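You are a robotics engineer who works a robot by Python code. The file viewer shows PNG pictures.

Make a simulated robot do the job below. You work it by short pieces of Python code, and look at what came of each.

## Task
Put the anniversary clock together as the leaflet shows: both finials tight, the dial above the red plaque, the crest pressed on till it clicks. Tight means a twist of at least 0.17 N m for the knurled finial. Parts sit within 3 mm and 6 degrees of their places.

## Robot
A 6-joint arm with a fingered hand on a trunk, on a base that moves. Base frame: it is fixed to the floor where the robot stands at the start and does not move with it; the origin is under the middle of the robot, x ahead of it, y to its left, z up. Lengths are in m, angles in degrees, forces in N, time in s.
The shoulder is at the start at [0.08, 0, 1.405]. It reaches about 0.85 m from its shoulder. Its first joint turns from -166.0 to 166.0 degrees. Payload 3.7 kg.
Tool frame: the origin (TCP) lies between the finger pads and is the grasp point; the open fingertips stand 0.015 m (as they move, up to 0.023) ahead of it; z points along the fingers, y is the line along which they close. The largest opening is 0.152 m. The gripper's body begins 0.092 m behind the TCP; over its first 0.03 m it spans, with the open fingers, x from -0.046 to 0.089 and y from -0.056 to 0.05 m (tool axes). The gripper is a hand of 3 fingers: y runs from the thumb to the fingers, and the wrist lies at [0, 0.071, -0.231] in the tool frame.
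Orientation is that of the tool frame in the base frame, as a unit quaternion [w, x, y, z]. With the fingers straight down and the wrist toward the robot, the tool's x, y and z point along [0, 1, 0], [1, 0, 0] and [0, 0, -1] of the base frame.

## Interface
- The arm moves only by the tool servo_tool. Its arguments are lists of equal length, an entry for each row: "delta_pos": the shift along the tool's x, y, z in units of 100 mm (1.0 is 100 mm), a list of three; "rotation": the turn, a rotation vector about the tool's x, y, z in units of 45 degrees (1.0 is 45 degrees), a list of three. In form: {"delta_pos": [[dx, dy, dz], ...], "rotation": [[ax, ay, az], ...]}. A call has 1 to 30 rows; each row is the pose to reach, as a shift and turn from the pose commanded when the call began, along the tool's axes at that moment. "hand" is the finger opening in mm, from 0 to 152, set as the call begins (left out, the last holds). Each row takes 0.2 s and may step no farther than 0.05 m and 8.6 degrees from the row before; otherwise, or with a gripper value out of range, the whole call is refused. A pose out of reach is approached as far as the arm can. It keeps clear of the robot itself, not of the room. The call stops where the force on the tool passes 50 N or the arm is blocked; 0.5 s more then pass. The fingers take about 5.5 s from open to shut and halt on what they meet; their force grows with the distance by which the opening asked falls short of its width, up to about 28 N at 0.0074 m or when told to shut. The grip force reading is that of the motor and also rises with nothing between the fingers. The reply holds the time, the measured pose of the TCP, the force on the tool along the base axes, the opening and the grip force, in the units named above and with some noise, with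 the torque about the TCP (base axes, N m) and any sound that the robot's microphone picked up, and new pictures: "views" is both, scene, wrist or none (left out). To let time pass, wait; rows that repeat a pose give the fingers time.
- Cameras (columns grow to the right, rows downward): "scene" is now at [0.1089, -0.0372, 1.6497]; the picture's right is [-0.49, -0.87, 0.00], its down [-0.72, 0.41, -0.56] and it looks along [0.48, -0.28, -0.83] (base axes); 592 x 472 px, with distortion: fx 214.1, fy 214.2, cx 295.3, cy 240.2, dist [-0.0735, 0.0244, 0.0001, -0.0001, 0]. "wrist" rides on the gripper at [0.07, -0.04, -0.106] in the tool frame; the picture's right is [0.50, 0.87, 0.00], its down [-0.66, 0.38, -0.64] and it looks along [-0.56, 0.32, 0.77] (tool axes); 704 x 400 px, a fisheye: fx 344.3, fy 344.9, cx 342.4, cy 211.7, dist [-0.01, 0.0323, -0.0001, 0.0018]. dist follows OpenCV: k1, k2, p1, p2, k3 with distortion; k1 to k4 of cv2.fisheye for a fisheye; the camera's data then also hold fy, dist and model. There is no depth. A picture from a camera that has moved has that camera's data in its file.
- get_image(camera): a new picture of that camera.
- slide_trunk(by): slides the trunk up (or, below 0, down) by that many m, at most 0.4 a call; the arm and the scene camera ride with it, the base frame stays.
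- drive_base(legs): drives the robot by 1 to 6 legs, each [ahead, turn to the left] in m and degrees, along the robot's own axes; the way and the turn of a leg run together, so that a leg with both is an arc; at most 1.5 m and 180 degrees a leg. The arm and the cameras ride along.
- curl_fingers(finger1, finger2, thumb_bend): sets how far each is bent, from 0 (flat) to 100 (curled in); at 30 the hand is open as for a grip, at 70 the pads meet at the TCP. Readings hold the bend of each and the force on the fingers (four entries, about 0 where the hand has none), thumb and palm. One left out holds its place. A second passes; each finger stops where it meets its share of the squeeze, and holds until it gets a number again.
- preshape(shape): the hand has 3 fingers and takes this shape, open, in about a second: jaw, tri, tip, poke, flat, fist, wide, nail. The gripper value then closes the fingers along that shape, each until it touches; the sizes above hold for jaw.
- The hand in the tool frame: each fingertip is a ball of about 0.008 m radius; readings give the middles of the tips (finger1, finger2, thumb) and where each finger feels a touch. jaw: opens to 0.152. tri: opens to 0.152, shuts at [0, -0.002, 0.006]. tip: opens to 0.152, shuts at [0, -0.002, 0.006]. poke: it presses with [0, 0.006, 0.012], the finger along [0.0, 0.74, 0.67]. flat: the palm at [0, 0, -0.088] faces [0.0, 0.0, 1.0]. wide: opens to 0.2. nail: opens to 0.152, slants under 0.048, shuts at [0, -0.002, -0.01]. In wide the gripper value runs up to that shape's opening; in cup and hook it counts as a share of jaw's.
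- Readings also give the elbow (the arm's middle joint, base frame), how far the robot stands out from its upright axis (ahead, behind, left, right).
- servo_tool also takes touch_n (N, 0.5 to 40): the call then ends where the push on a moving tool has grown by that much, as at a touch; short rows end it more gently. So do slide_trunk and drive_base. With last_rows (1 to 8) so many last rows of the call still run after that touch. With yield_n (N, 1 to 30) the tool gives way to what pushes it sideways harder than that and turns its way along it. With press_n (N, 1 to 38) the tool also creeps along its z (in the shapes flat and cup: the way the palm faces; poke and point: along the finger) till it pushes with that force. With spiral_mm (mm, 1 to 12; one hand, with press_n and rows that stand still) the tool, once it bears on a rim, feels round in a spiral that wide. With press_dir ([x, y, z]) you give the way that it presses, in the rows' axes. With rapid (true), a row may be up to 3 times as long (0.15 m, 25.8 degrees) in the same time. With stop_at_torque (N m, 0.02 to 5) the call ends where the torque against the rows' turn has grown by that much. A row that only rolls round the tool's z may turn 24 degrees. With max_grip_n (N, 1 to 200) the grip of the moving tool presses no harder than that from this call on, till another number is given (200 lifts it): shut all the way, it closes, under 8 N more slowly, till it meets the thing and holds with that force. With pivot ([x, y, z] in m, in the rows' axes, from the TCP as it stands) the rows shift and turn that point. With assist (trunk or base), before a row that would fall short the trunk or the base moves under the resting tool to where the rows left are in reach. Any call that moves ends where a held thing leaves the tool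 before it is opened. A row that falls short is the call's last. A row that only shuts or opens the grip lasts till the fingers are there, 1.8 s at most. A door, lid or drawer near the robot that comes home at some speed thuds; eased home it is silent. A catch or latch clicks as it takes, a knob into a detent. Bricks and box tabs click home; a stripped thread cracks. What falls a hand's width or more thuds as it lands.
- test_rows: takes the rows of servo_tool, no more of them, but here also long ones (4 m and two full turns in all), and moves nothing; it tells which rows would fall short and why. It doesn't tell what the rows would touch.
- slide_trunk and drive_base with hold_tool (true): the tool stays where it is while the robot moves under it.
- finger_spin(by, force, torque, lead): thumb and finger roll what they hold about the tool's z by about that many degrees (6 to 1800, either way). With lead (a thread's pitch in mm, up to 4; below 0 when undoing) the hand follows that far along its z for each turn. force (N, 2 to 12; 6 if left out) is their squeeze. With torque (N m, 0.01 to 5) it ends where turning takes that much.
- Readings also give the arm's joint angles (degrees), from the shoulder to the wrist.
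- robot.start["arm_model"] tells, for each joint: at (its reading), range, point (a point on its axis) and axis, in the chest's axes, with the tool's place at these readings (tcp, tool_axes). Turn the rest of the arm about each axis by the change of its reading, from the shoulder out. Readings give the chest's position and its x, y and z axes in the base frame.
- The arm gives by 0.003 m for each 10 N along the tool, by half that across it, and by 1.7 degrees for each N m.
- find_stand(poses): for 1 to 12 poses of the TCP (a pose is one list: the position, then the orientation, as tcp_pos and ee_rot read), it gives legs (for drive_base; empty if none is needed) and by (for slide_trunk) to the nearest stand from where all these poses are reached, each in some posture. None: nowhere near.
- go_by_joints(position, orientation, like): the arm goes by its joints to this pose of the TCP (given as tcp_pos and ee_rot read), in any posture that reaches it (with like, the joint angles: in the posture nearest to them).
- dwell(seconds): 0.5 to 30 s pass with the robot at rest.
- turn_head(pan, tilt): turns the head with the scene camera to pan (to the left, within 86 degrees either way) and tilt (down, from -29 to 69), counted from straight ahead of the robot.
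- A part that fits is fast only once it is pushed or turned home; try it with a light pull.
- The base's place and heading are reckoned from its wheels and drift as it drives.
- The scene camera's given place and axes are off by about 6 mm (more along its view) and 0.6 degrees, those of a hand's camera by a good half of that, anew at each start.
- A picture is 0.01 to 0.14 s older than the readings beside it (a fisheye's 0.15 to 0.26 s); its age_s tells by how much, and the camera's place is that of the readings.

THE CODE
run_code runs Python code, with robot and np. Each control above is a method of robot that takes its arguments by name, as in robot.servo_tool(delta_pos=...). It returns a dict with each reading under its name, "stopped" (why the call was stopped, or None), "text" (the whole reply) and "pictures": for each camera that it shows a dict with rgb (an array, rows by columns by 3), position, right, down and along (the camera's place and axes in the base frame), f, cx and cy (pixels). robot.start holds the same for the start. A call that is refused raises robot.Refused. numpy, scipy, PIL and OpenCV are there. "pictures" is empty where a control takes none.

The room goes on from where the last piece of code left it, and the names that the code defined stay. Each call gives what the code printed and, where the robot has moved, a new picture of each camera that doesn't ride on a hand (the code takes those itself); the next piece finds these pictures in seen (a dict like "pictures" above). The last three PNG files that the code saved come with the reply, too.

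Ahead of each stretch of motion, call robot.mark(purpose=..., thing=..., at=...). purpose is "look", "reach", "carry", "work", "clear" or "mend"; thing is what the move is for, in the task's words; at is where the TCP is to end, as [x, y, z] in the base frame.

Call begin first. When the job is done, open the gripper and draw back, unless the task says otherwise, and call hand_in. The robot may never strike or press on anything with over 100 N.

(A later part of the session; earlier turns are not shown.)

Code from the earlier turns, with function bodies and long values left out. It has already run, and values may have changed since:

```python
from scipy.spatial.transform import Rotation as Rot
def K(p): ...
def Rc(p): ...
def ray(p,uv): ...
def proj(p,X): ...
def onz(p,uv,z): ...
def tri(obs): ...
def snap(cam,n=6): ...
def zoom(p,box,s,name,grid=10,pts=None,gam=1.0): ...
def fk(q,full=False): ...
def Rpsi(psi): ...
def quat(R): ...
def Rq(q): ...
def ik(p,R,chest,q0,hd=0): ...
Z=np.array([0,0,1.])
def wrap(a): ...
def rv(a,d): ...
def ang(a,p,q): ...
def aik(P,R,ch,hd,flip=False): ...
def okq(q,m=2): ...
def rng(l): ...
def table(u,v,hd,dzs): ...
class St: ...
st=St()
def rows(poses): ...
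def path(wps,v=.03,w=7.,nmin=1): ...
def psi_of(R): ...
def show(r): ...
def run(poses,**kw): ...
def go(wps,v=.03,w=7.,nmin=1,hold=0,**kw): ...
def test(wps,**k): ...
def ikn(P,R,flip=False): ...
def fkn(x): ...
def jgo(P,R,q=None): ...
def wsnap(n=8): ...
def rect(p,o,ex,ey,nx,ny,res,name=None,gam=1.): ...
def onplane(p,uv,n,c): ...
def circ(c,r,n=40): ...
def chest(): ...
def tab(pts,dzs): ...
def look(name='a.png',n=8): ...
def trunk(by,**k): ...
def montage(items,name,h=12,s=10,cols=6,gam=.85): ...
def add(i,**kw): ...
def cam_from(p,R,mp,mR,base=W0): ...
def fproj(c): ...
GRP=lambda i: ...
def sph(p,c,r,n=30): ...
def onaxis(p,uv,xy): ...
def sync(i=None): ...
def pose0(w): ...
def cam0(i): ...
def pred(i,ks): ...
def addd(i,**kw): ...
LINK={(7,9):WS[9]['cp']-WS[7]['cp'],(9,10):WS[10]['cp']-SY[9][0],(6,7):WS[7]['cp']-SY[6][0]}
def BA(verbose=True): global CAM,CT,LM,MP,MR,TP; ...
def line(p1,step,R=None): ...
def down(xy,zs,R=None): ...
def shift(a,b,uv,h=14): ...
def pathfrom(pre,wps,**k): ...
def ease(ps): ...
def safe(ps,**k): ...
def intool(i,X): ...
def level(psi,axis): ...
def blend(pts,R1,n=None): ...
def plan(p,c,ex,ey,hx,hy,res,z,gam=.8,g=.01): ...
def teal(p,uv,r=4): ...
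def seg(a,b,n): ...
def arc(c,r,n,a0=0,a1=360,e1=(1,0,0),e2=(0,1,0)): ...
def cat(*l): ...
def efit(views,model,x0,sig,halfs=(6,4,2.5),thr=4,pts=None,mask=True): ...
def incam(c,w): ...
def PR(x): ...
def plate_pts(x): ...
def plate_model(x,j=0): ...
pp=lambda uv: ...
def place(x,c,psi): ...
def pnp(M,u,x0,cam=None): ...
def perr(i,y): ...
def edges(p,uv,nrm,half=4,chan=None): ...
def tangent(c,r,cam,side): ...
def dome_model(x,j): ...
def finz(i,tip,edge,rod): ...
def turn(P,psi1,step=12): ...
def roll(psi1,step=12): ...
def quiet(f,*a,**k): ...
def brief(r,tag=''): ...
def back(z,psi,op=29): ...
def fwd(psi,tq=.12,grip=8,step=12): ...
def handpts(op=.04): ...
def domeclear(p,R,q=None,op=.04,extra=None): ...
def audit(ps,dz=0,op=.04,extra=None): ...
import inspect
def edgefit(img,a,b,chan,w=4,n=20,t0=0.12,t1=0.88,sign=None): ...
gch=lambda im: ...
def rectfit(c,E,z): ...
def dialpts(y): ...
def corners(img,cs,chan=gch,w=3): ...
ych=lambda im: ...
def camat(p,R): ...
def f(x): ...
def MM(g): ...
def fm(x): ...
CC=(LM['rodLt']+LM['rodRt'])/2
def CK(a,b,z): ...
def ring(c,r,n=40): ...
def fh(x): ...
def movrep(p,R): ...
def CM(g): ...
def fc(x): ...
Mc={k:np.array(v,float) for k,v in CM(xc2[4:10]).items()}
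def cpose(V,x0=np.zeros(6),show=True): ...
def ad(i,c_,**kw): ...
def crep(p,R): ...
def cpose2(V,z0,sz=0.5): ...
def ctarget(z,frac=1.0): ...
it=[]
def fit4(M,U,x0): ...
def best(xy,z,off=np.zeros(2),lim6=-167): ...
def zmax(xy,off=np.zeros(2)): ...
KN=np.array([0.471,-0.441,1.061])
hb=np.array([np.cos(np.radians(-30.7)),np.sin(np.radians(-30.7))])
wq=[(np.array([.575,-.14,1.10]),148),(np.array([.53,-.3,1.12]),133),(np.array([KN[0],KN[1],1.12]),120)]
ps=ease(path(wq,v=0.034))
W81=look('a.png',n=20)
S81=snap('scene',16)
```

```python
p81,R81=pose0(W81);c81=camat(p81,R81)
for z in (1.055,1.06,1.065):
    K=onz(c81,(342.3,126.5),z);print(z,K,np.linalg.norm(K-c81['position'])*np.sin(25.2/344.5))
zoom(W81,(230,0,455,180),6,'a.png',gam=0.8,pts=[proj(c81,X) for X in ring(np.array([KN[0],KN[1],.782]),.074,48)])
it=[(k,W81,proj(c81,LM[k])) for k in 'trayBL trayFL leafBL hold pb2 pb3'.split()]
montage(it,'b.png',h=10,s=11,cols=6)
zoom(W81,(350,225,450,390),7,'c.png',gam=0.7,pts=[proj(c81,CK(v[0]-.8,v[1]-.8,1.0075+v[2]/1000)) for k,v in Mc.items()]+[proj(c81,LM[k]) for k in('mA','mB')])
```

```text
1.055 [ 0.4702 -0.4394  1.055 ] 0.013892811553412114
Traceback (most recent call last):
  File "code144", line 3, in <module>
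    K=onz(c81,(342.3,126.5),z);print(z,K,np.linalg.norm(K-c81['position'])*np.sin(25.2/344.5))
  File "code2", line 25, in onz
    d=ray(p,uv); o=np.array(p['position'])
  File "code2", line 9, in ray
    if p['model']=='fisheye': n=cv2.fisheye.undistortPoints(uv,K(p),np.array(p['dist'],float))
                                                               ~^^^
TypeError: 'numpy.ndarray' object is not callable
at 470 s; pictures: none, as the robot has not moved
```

```python
def K(p): return np.array([[p['f'],0,p['cx']],[0,p.get('fy',p['f']),p['cy']],[0,0,1.]])
for z in (1.055,1.06,1.065):
    X_=onz(c81,(342.3,126.5),z);print(z,X_,np.linalg.norm(X_-c81['position'])*np.sin(25.2/344.5))
zoom(W81,(230,0,455,180),6,'a.png',gam=0.8,pts=[proj(c81,X) for X in ring(np.array([KN[0],KN[1],.782]),.074,48)])
it=[(k,W81,proj(c81,LM[k])) for k in 'trayBL trayFL leafBL hold pb2 pb3'.split()]
montage(it,'b.png',h=10,s=11,cols=6)
zoom(W81,(350,225,450,390),7,'c.png',gam=0.7,pts=[proj(c81,CK(v[0]-.8,v[1]-.8,1.0075+v[2]/1000)) for k,v in Mc.items()]+[proj(c81,LM[k]) for k in('mA','mB')])
```

```text
1.055 [ 0.4702 -0.4394  1.055 ] 0.013892811553412114
1.06 [ 0.469  -0.4415  1.06  ] 0.01348769342687136
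1.065 [ 0.4678 -0.4436  1.065 ] 0.013082575300330624
at 470 s; pictures: a.png, b.png, c.png
```

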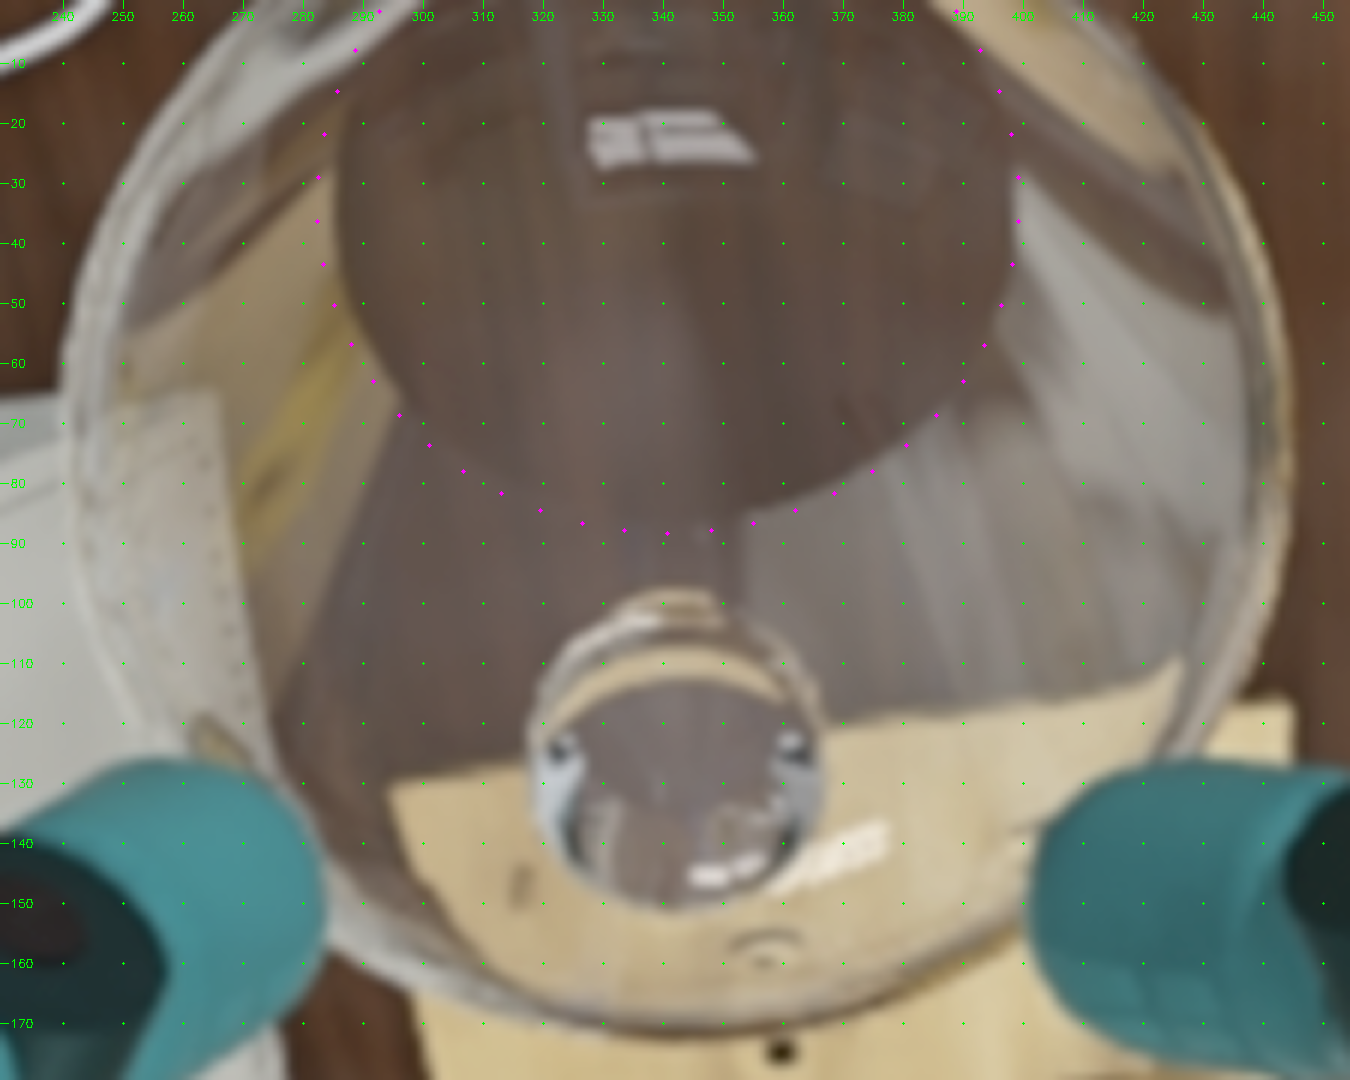

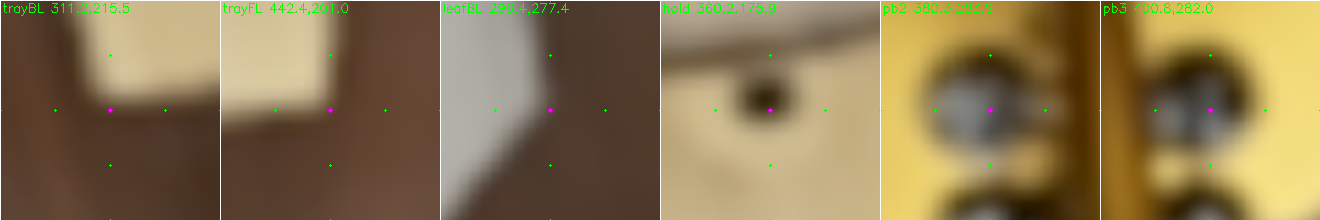

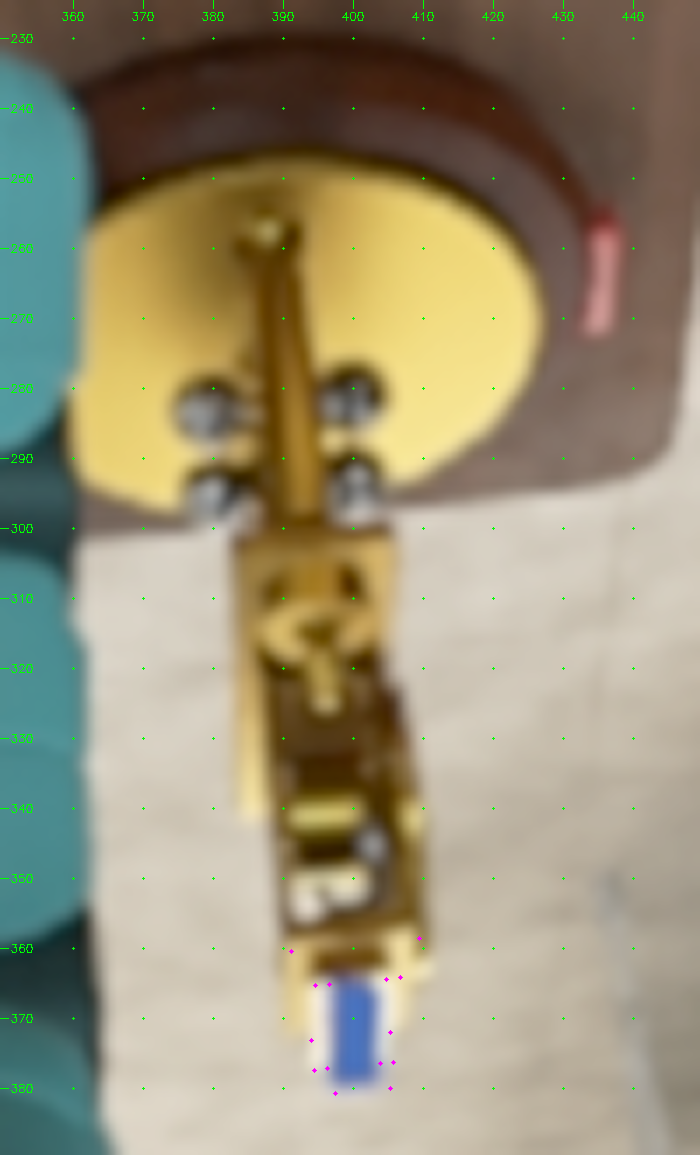

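```python
ad(81,c81,trayBL=(-1.2,-.7),trayFL=(0,-.3),leafBL=(-.6,-.3),hold=(-.5,-1.0),pb2=(-1.0,-.6),pb3=(-1.0,-.6))
BA(False); sync(81)
for z in (1.055,1.06,1.065): print(onz(CAM[81],(342.3,126.5),z))
K0=onz(CAM[81],(342.3,126.5),1.061)
tg=K0-Rpsi(120)@np.array([-.0005,.0007,0]); tg[2]=1.0665
r=safe(ease(path([(tg+Z*0.03,120),(tg,120)],v=0.009)),touch_n=3,hand=46)
print(r['finger forces'])
W82=look('a.png',n=20); p82,R82=pose0(W82); c82=camat((p82+st.p)/2,Rot.from_matrix([R82,st.R]).mean().as_matrix())
zoom(W82,(285,120,400,235),9,'b.png',gam=0.9,pts=[proj(c82,K0)])
it=[(k,W82,proj(c82,LM[k])) for k in 'trayBL trayFL leafBL hold pb2 pb3'.split()]
montage(it,'c.png',h=10,s=11,cols=6)
```

```text
rms px 0.29 mount [ 0.0698 -0.041  -0.1058] sd mm [0.3 0.3 1.8] rot [ 0.01 -0.19  0.16]
bad [('rodRb', 9, array([ 1.2, -0.4])), ('leafBL', 37, array([-1.2,  0.3]))]
 v 74 [ 0.5935 -0.0253  1.0379] dp [ 0.1 -0.1 -0.3] dr [ 0.07  0.29 -0.06] tilt [-0.24  0.17] psi 161.57 p-cmd [-1.8  1.2 -0.1]
 v 75 [ 0.5952 -0.0282  1.0316] dp [-0.5  0.4  0.2] dr [-0.05  0.03 -0.07] tilt [-2.72  1.75] psi 161.21 p-cmd [ 0.4 -0.3 -0.1]
 v 81 [ 0.4694 -0.4401  1.1206] dp [-0.1  0.5  0. ] dr [ 0.07 -0.    0.1 ] tilt [ 0.01 -0.06] psi 120.07 p-cmd [-1.6  0.9  0.6]
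[ 0.4701 -0.4388  1.055 ]
[ 0.4689 -0.4409  1.06  ]
[ 0.4678 -0.4429  1.065 ]
t 472.7 stop: None tcp [0.4701, -0.4429, 1.0655] psi 119.9 tilt [-0.08 -0.14] F [0.3, 0.3, 0.3] T [0.02, 0.0, -0.02] w 0.0456 g 0.1 q [-0.9, 24.2, 0.0, 100.8, -18.8, -88.9, -156.0] chest [0.0148, -0.1354, 1.4721] {"joints allow a turn about the tool's z of": [60.0, -10.0]}
[0.1, 0.0, 0.0, 0.0, 0.1, 0.1]
W 82 cam-tcp [ 0.0711 -0.0411 -0.1049] cam-cmd [ 0.07   -0.0422 -0.1041] tcp-cmd [ 0.0015 -0.0008 -0.001 ] tips [[0.0275, 0.0166, 0.0059], [-0.0267, 0.0154, 0.0061], [-0.0004, -0.0301, 0.0061]]
at 473 s; pictures: scene, a.png, b.png, c.png
```

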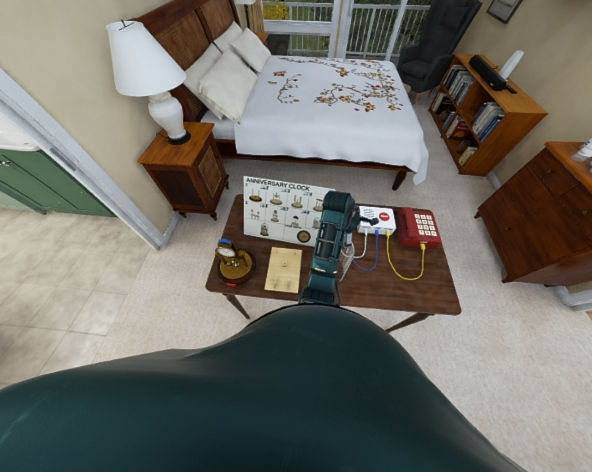

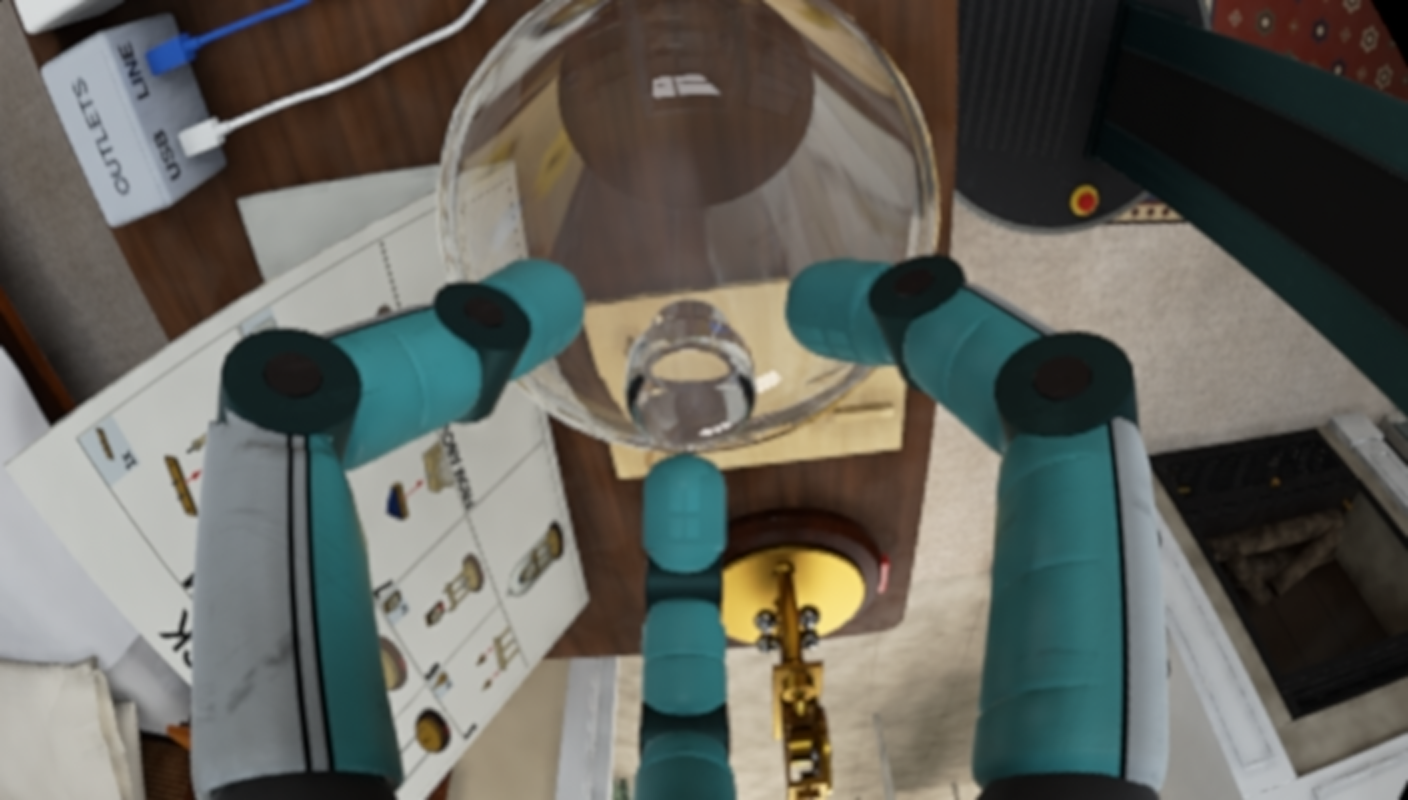

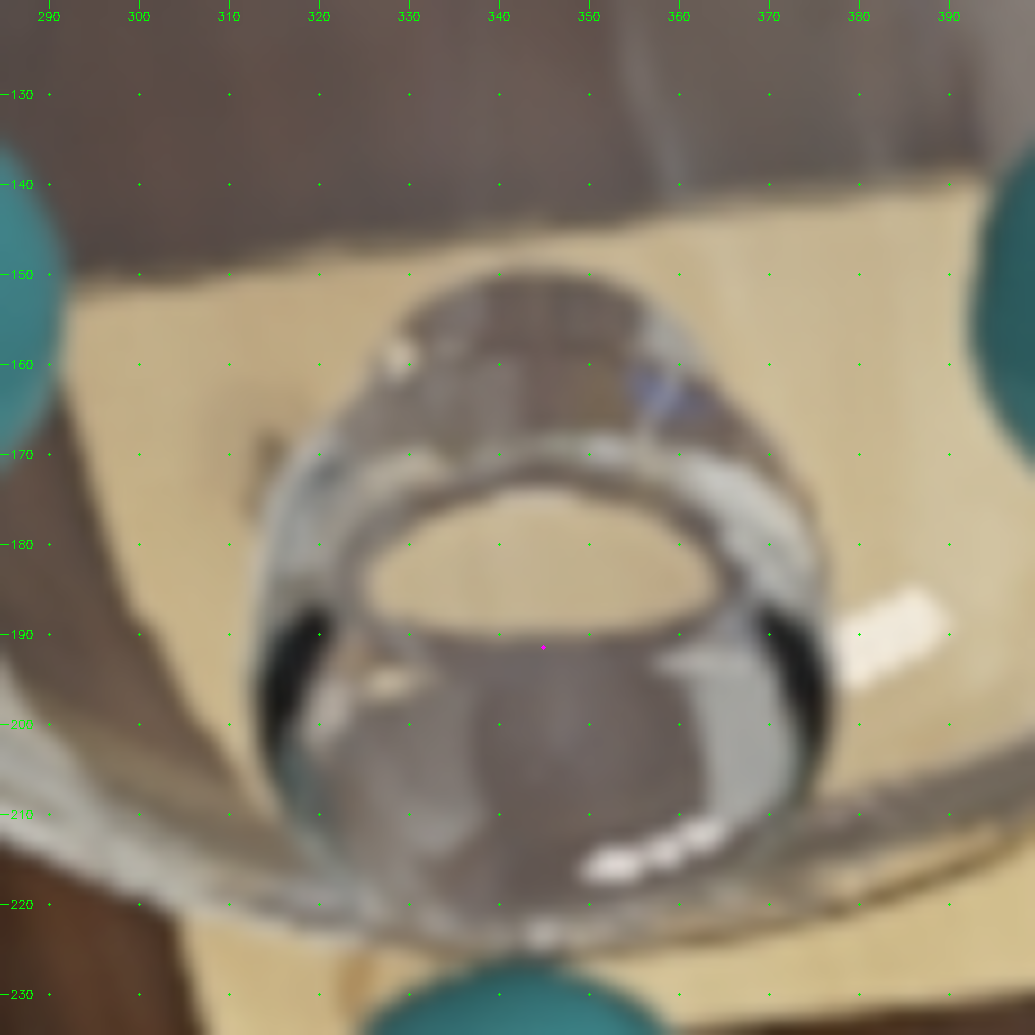

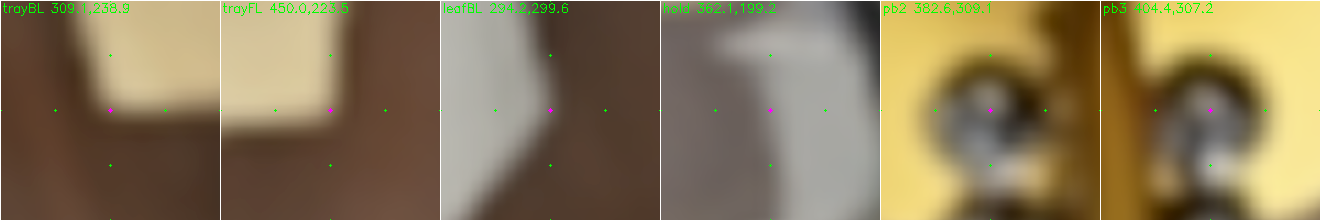

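```python
ad(82,c82,trayBL=(-.6,.7),trayFL=(.5,1.0),leafBL=(.1,.4),pb2=(0,.6),pb3=(-.1,.6))
add(81,knob=(342.3,126.5));add(82,knob=(344.8,191.8))
print(list(LINK.items())[-1:] if LINK else LINK)
BA('knob'); sync(82)
K0=onz(CAM[82],(344.8,191.8),1.060); print(K0,st.R.T@(K0-st.p)*1000)
tg=K0-Rpsi(120)@np.array([-.0005,.0007,0]); tg[2]=1.0622
print((tg-st.p)*1000)
assert np.linalg.norm(tg-st.p)<0.007
r=run(path([(tg,120)],v=0.002),touch_n=3,hand=36)
r=run([(st.p.copy(),st.R.copy())]*3,hand=18,max_grip_n=20)
print(r['finger forces'],r['fingertips'])
W83=look('a.png',n=12)
zoom(W83,(210,0,480,240),4,'b.png',gam=0.8)
```

```text
[((48, 49), array([-0.0653, -0.0239, -0.0026]))]
rms px 0.29 mount [ 0.0698 -0.041  -0.1058] sd mm [0.3 0.3 1.8] rot [ 0.01 -0.19  0.18]
bad [('rodRb', 9, array([ 1.2, -0.4])), ('leafBL', 37, array([-1.2,  0.3]))]
 v 75 [ 0.5952 -0.0282  1.0316] dp [-0.5  0.4  0.2] dr [-0.05  0.03 -0.07] tilt [-2.72  1.75] psi 161.21 p-cmd [ 0.5 -0.3 -0.1]
 v 81 [ 0.4696 -0.4401  1.1206] dp [0.  0.4 0. ] dr [0.07 0.   0.1 ] tilt [ 0.   -0.06] psi 120.08 p-cmd [-1.4  0.9  0.6]
 v 82 [ 0.4691 -0.4427  1.0651] dp [-0.4  0.2 -0.2] dr [ 0.01 -0.01  0.05] tilt [-0.   -0.13] psi 120.02 p-cmd [ 0.5 -0.6 -1.4]
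  knob [ 0.4694 -0.4405  1.0589] [1.2 2.  4.2]
[ 0.469  -0.4412  1.06  ] [-0.6272  1.4322  5.0783]
[-0.2568  0.6863 -2.8817]
t 473.6 stop: None tcp [0.4698, -0.4433, 1.0631] psi 120.0 tilt [0.08 0.14] F [-0.3, 1.0, 0.1] T [0.0, 0.01, -0.02] w 0.0381 g 0.1 q [-0.6, 24.1, 0.0, 100.4, -18.2, -88.6, -155.9] chest [0.0148, -0.1355, 1.4721] {"joints allow a turn about the tool's z of": [60.0, -10.0]}
t 475.0 stop: None tcp [0.4691, -0.4411, 1.0617] psi 120.0 tilt [0.08 0.14] F [0.0, 0.4, 0.4] T [0.02, 0.02, -0.02] w 0.0252 g 20.3 q [-0.6, 23.9, 0.0, 100.4, -18.3, -88.5, -155.8] chest [0.0149, -0.1355, 1.4721] {'mean force': [-0.02, 0.24, 0.09], 'touch': [[0.0107, 0.0069, 0.0051], [-0.012, 0.0071, 0.0052], [-0.0003, -0.0118, 0.0054]], "joints allow a turn about the tool's z of": [60.0, -10.0]}
[15.7, 16.4, 0.1, 0.0, 14.9, 0.0] [[0.0158, 0.0091, 0.0052], [-0.0158, 0.0094, 0.0048], [-0.0003, -0.0163, 0.0045]]
W 83 cam-tcp [ 0.0712 -0.0428 -0.1061] cam-cmd [ 0.0708 -0.0423 -0.1054] tcp-cmd [ 0.0002  0.001  -0.0005] tips [[0.0158, 0.0091, 0.0052], [-0.0158, 0.0094, 0.0048], [-0.0003, -0.0163, 0.0045]]
at 475 s; pictures: scene, a.png, b.png
```

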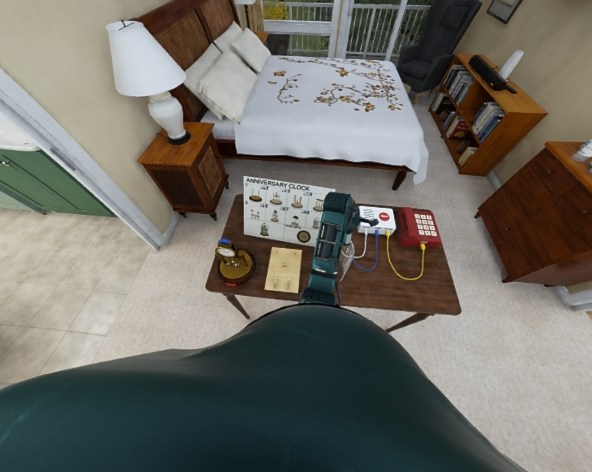

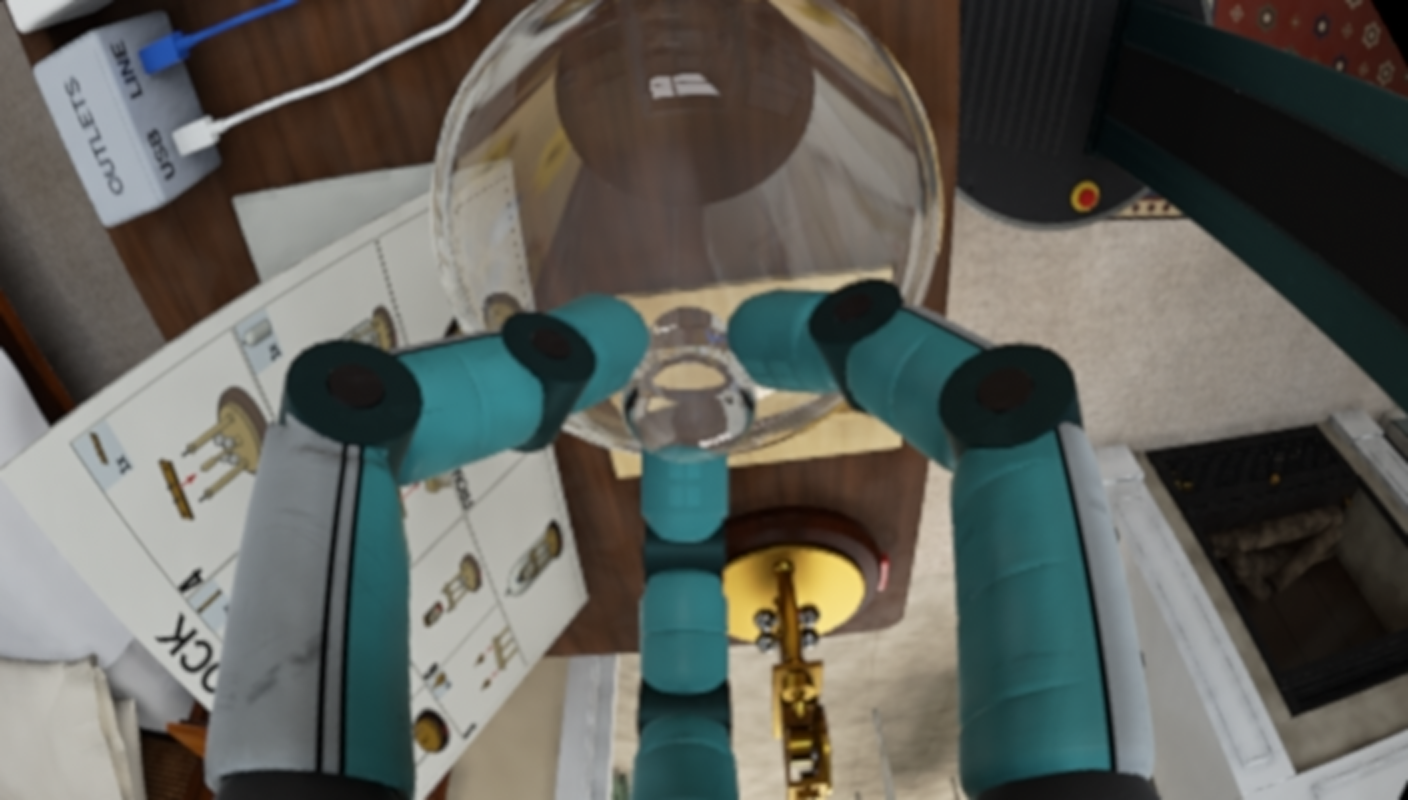

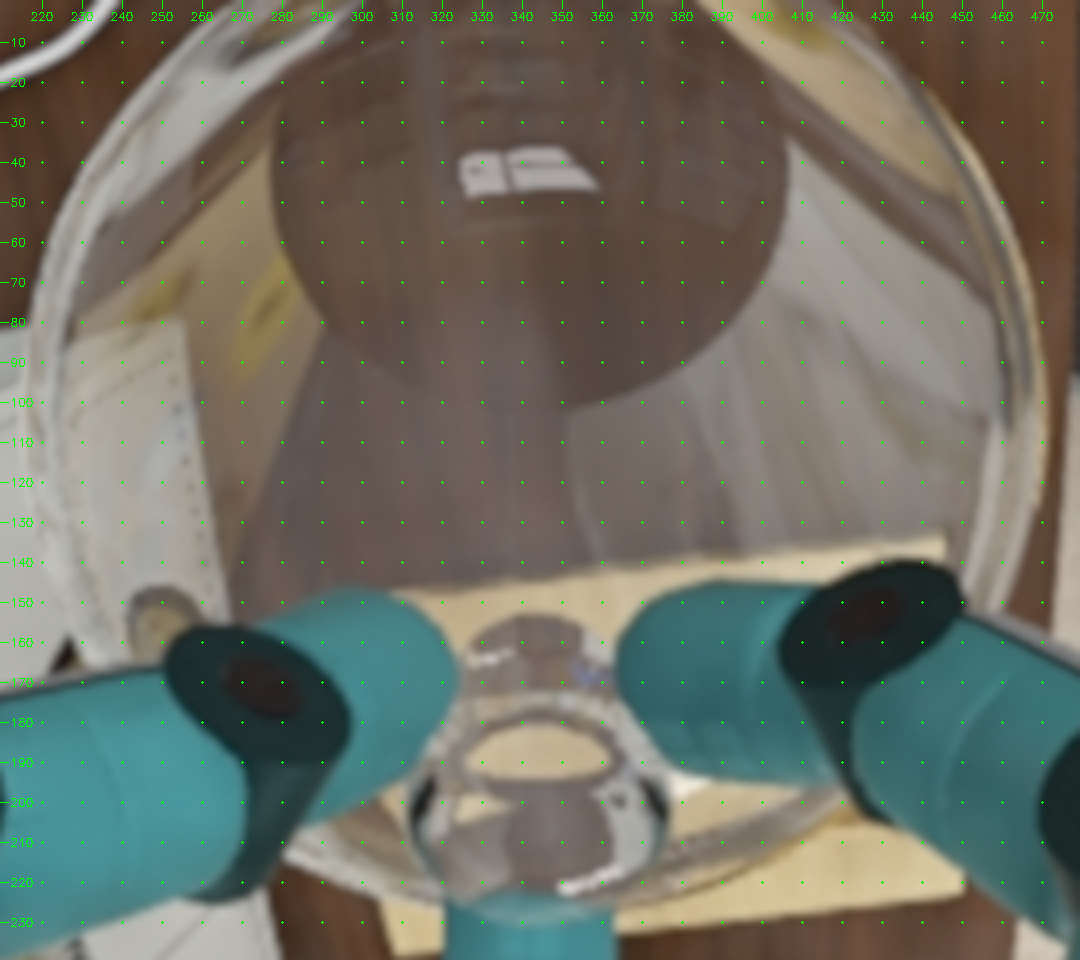

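```python
robot.mark(purpose='carry',thing='glass dome',at=[float(CC[0]),float(CC[1]),1.087])
zp=st.p[2]; xyD=st.p[:2].copy()
r=run(down(xyD,zp+np.array([.001,.003,.006,.010,.014,.017,.019,.020,.020,.020]),st.R))
print(r['finger forces'],r['fingertips'])
W84=look('a.png',n=12)
zoom(W84,(210,0,480,240),4,'b.png',gam=0.8)
montage([('83',W83,(344,195)),('84',W84,(344,195))],'c.png',h=45,s=7,cols=2)
```

```text
t 477.9 stop: None tcp [0.4694, -0.4427, 1.0837] psi 120.0 tilt [0.05 0.25] F [0.1, 0.2, -8.8] T [0.0, 0.03, -0.01] w 0.0246 g 20.3 q [-0.6, 25.5, 0.0, 102.9, -18.2, -92.3, -157.1] chest [0.0164, -0.1359, 1.4722] {'mean force': [-0.22, -0.02, -8.59], 'touch': [[0.0116, 0.0062, 0.0048], [-0.0115, 0.0064, 0.0057], [-0.0005, -0.0121, 0.005]], "joints allow a turn about the tool's z of": [60.0, -10.0]}
[15.2, 15.6, 0.1, 0.0, 13.7, 0.0] [[0.0158, 0.0091, 0.0052], [-0.0158, 0.0094, 0.0048], [0.0, -0.0167, 0.0048]]
W 84 cam-tcp [ 0.0701 -0.0407 -0.1031] cam-cmd [ 0.0703 -0.0419 -0.1043] tcp-cmd [ 0.0005 -0.0006  0.0015] tips [[0.0158, 0.0091, 0.0052], [-0.0158, 0.0094, 0.0048], [0.0, -0.0167, 0.0048]]
at 478 s; pictures: scene, a.png, b.png, c.png
```

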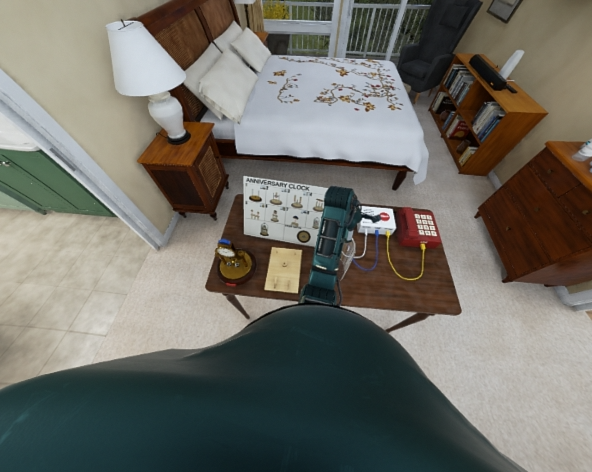

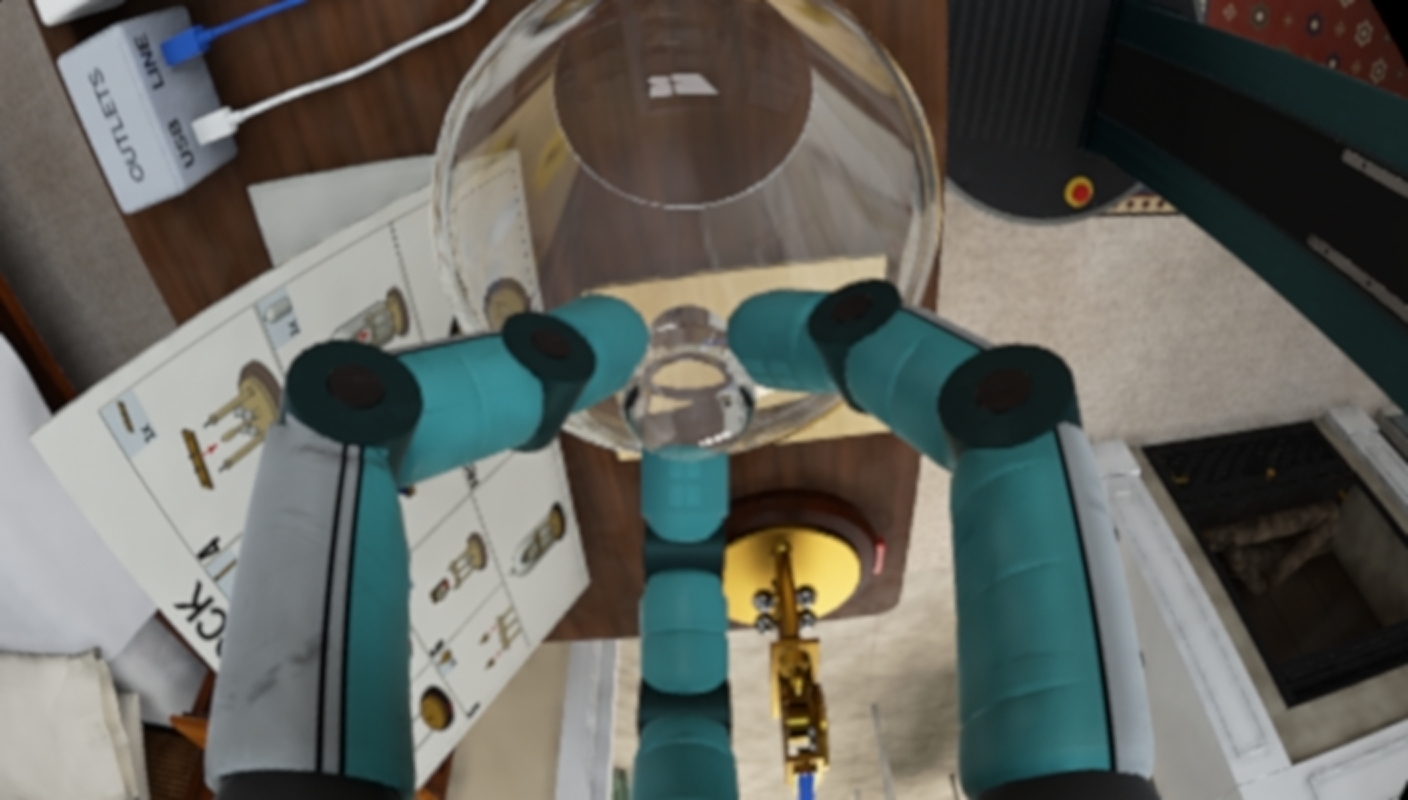

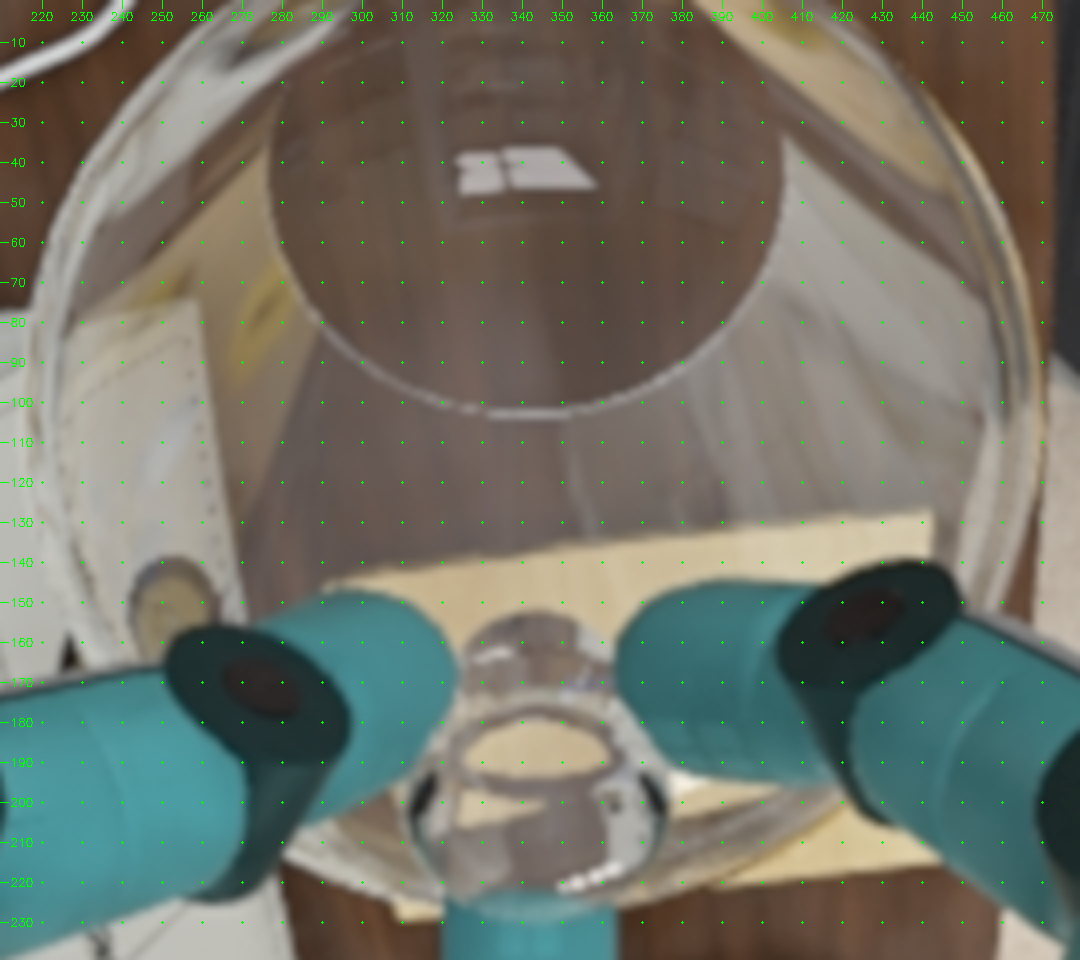

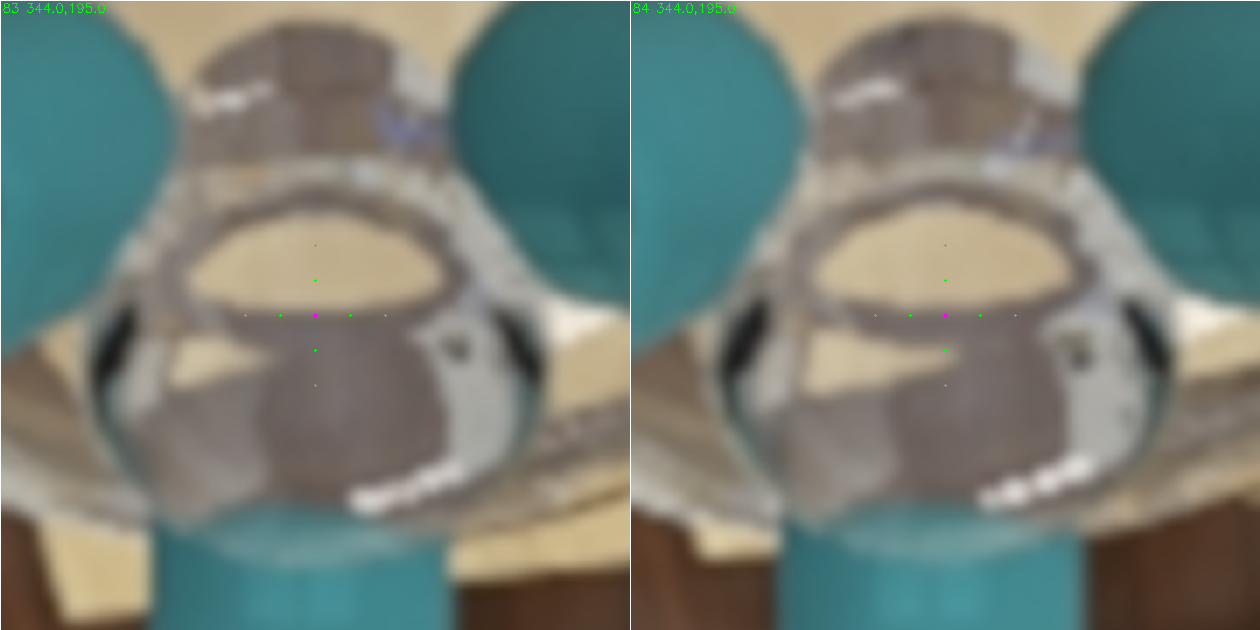

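```python
from scipy.interpolate import PchipInterpolator, CubicSpline
Wp=np.array([[*st.p,120],[.478,-.425,1.135,123],[.512,-.365,1.195,131],[.56,-.297,1.24,140],[.596,-.245,1.277,147],[.619,-.195,1.305,153],[.625,-.12,1.322,161],[CC[0],CC[1],1.324,172]])
sl=np.r_[0,np.cumsum(np.linalg.norm(np.diff(Wp[:,:3],axis=0),axis=1))]
sp=CubicSpline(sl,Wp,bc_type='natural')
n=29; vel=np.minimum(1,np.minimum((np.arange(n)+.7)/6,(n-np.arange(n)-.5)/8)); vel=np.sin(vel*np.pi/2)**1.5
tt=np.cumsum(vel)/vel.sum()*sl[-1]
ps=[(sp(t)[:3],Rpsi(sp(t)[3])) for t in tt]; ps.append(ps[-1])
CP=np.array([CK(a,b,z) for a,b,z in [(19,-63,.919),(-19,-63,.919),(0,-55,.952),(0,-62,.931),(-20,-36,.963),(14,-28,1.0),(-14,-28,1.0),(9,-25,1.008),(-9,-25,1.008),(6,0,1.025),(-6,0,1.025),(0,-95,.81)]])
for (p,R),v_ in zip(ps,np.r_[np.diff(np.r_[0,tt]),0]):
    zb=p[2]-.281
    dr=np.linalg.norm(CP[:,:2]-p[:2],axis=1)-.078; dzz=zb-CP[:,2]
    cl=np.min(np.hypot(np.maximum(dr,0),np.maximum(dzz,0)))
    lf=(LM['leafBL'][:2]-p[:2])@np.array([.882,-.472])+(zb-.783)*np.tan(np.radians(25))-.078
    print(p.round(3),round(psi_of(R)),round(v_*1000),ikn(p,R).round(0),'clock',round(cl*1000),'leaf',round(lf*1000))
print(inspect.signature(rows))
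dp,ro=rows(ps) if not isinstance(rows(ps),dict) else (rows(ps)['delta_pos'],rows(ps)['rotation'])
print(robot.test_rows(delta_pos=dp,rotation=ro)['text'])
```

```text
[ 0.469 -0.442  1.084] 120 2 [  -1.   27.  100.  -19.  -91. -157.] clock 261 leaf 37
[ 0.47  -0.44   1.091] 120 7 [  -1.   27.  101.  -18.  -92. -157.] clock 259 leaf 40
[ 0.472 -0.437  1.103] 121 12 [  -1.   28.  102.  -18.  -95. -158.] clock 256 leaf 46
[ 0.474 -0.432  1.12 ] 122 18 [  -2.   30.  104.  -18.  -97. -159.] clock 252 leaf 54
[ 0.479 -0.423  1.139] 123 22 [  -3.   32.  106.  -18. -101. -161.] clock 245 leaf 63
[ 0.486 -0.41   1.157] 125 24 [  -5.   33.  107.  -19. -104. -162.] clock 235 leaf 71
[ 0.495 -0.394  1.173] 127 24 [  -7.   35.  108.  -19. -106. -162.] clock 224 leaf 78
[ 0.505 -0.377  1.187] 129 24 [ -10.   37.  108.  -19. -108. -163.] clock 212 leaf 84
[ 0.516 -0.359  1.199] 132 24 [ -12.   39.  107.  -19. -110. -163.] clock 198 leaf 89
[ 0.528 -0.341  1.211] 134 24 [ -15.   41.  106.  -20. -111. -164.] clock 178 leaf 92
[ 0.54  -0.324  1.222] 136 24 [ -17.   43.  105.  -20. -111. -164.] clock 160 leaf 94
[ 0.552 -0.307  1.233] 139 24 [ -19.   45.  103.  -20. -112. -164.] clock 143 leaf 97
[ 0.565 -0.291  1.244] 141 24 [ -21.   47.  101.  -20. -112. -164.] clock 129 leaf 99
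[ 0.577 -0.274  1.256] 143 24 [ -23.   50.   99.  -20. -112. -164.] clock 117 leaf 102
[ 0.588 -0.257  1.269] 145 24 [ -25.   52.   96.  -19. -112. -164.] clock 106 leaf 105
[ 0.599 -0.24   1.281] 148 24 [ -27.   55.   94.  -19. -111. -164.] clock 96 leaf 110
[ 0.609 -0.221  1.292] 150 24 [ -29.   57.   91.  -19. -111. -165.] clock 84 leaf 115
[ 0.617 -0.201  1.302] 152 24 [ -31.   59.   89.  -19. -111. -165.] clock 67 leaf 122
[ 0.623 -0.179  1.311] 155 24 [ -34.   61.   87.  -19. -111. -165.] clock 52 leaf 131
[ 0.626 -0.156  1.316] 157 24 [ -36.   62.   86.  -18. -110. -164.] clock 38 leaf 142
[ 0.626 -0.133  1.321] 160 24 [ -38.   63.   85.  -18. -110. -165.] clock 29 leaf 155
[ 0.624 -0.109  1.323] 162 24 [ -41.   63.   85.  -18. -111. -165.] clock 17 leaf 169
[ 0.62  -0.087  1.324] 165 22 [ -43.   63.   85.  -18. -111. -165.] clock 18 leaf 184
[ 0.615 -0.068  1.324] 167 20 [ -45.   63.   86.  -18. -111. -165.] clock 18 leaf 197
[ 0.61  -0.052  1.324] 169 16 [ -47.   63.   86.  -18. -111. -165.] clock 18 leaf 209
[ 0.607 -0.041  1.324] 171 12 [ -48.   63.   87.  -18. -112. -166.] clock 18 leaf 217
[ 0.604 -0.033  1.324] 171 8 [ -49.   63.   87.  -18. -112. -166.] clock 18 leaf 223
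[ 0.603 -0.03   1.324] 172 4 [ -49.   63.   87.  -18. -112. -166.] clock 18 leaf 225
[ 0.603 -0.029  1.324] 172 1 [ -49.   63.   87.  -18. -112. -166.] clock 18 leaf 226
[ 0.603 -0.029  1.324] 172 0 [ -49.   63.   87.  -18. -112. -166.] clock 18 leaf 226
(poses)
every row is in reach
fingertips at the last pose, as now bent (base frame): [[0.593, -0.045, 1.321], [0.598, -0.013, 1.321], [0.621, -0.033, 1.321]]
at 478 s; pictures: scene
```

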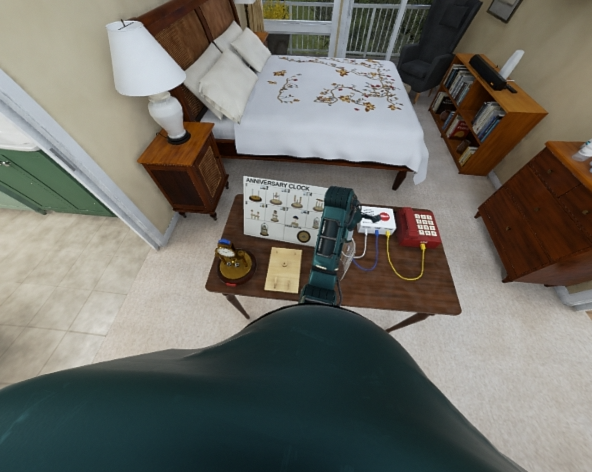

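```python
r=run(ps)
print(r['finger forces'],r['fingertips'])
W85=look('a.png',n=20); S85=snap('scene',8)
p85,R85=pose0(W85);c85=camat(p85,R85)
zoom(W85,(255,0,430,120),7,'b.png',gam=0.8,pts=[proj(c85,X) for X in ring(CK(0,0,.813),.073,36)+ring(CK(0,0,p85[2]-.281),.0735,36)+[CK(-.8,-.8,1.024)]])
montage([('84',W84,(344,195)),('85',W85,(344,195))],'c.png',h=45,s=7,cols=2)
```

```text
t 485.1 stop: None tcp [0.605, -0.0306, 1.3265] psi 172.0 tilt [-0.05  0.41] F [0.0, 0.8, -8.7] T [0.0, 0.02, -0.02] w 0.0244 g 19.8 q [-50.0, 62.4, 0.0, 88.9, -18.3, -113.3, -166.0] chest [0.0177, -0.1338, 1.4724] {'touch': [[0.0107, 0.0069, 0.0054], [-0.012, 0.0067, 0.0065], [-0.0008, -0.0119, 0.0049]], "joints allow a turn about the tool's z of": [20.0, -10.0]}
[15.5, 15.9, 0.0, 0.1, 13.1, 0.0] [[0.0158, 0.0091, 0.0052], [-0.0158, 0.0094, 0.0048], [0.0, -0.0167, 0.0048]]
W 85 cam-tcp [ 0.0705 -0.0396 -0.1047] cam-cmd [ 0.0724 -0.0421 -0.1066] tcp-cmd [ 0.0021 -0.0015  0.0025] tips [[0.0158, 0.0091, 0.0052], [-0.0158, 0.0094, 0.0048], [0.0, -0.0167, 0.0048]]
at 485 s; pictures: scene, a.png, b.png, c.png
```

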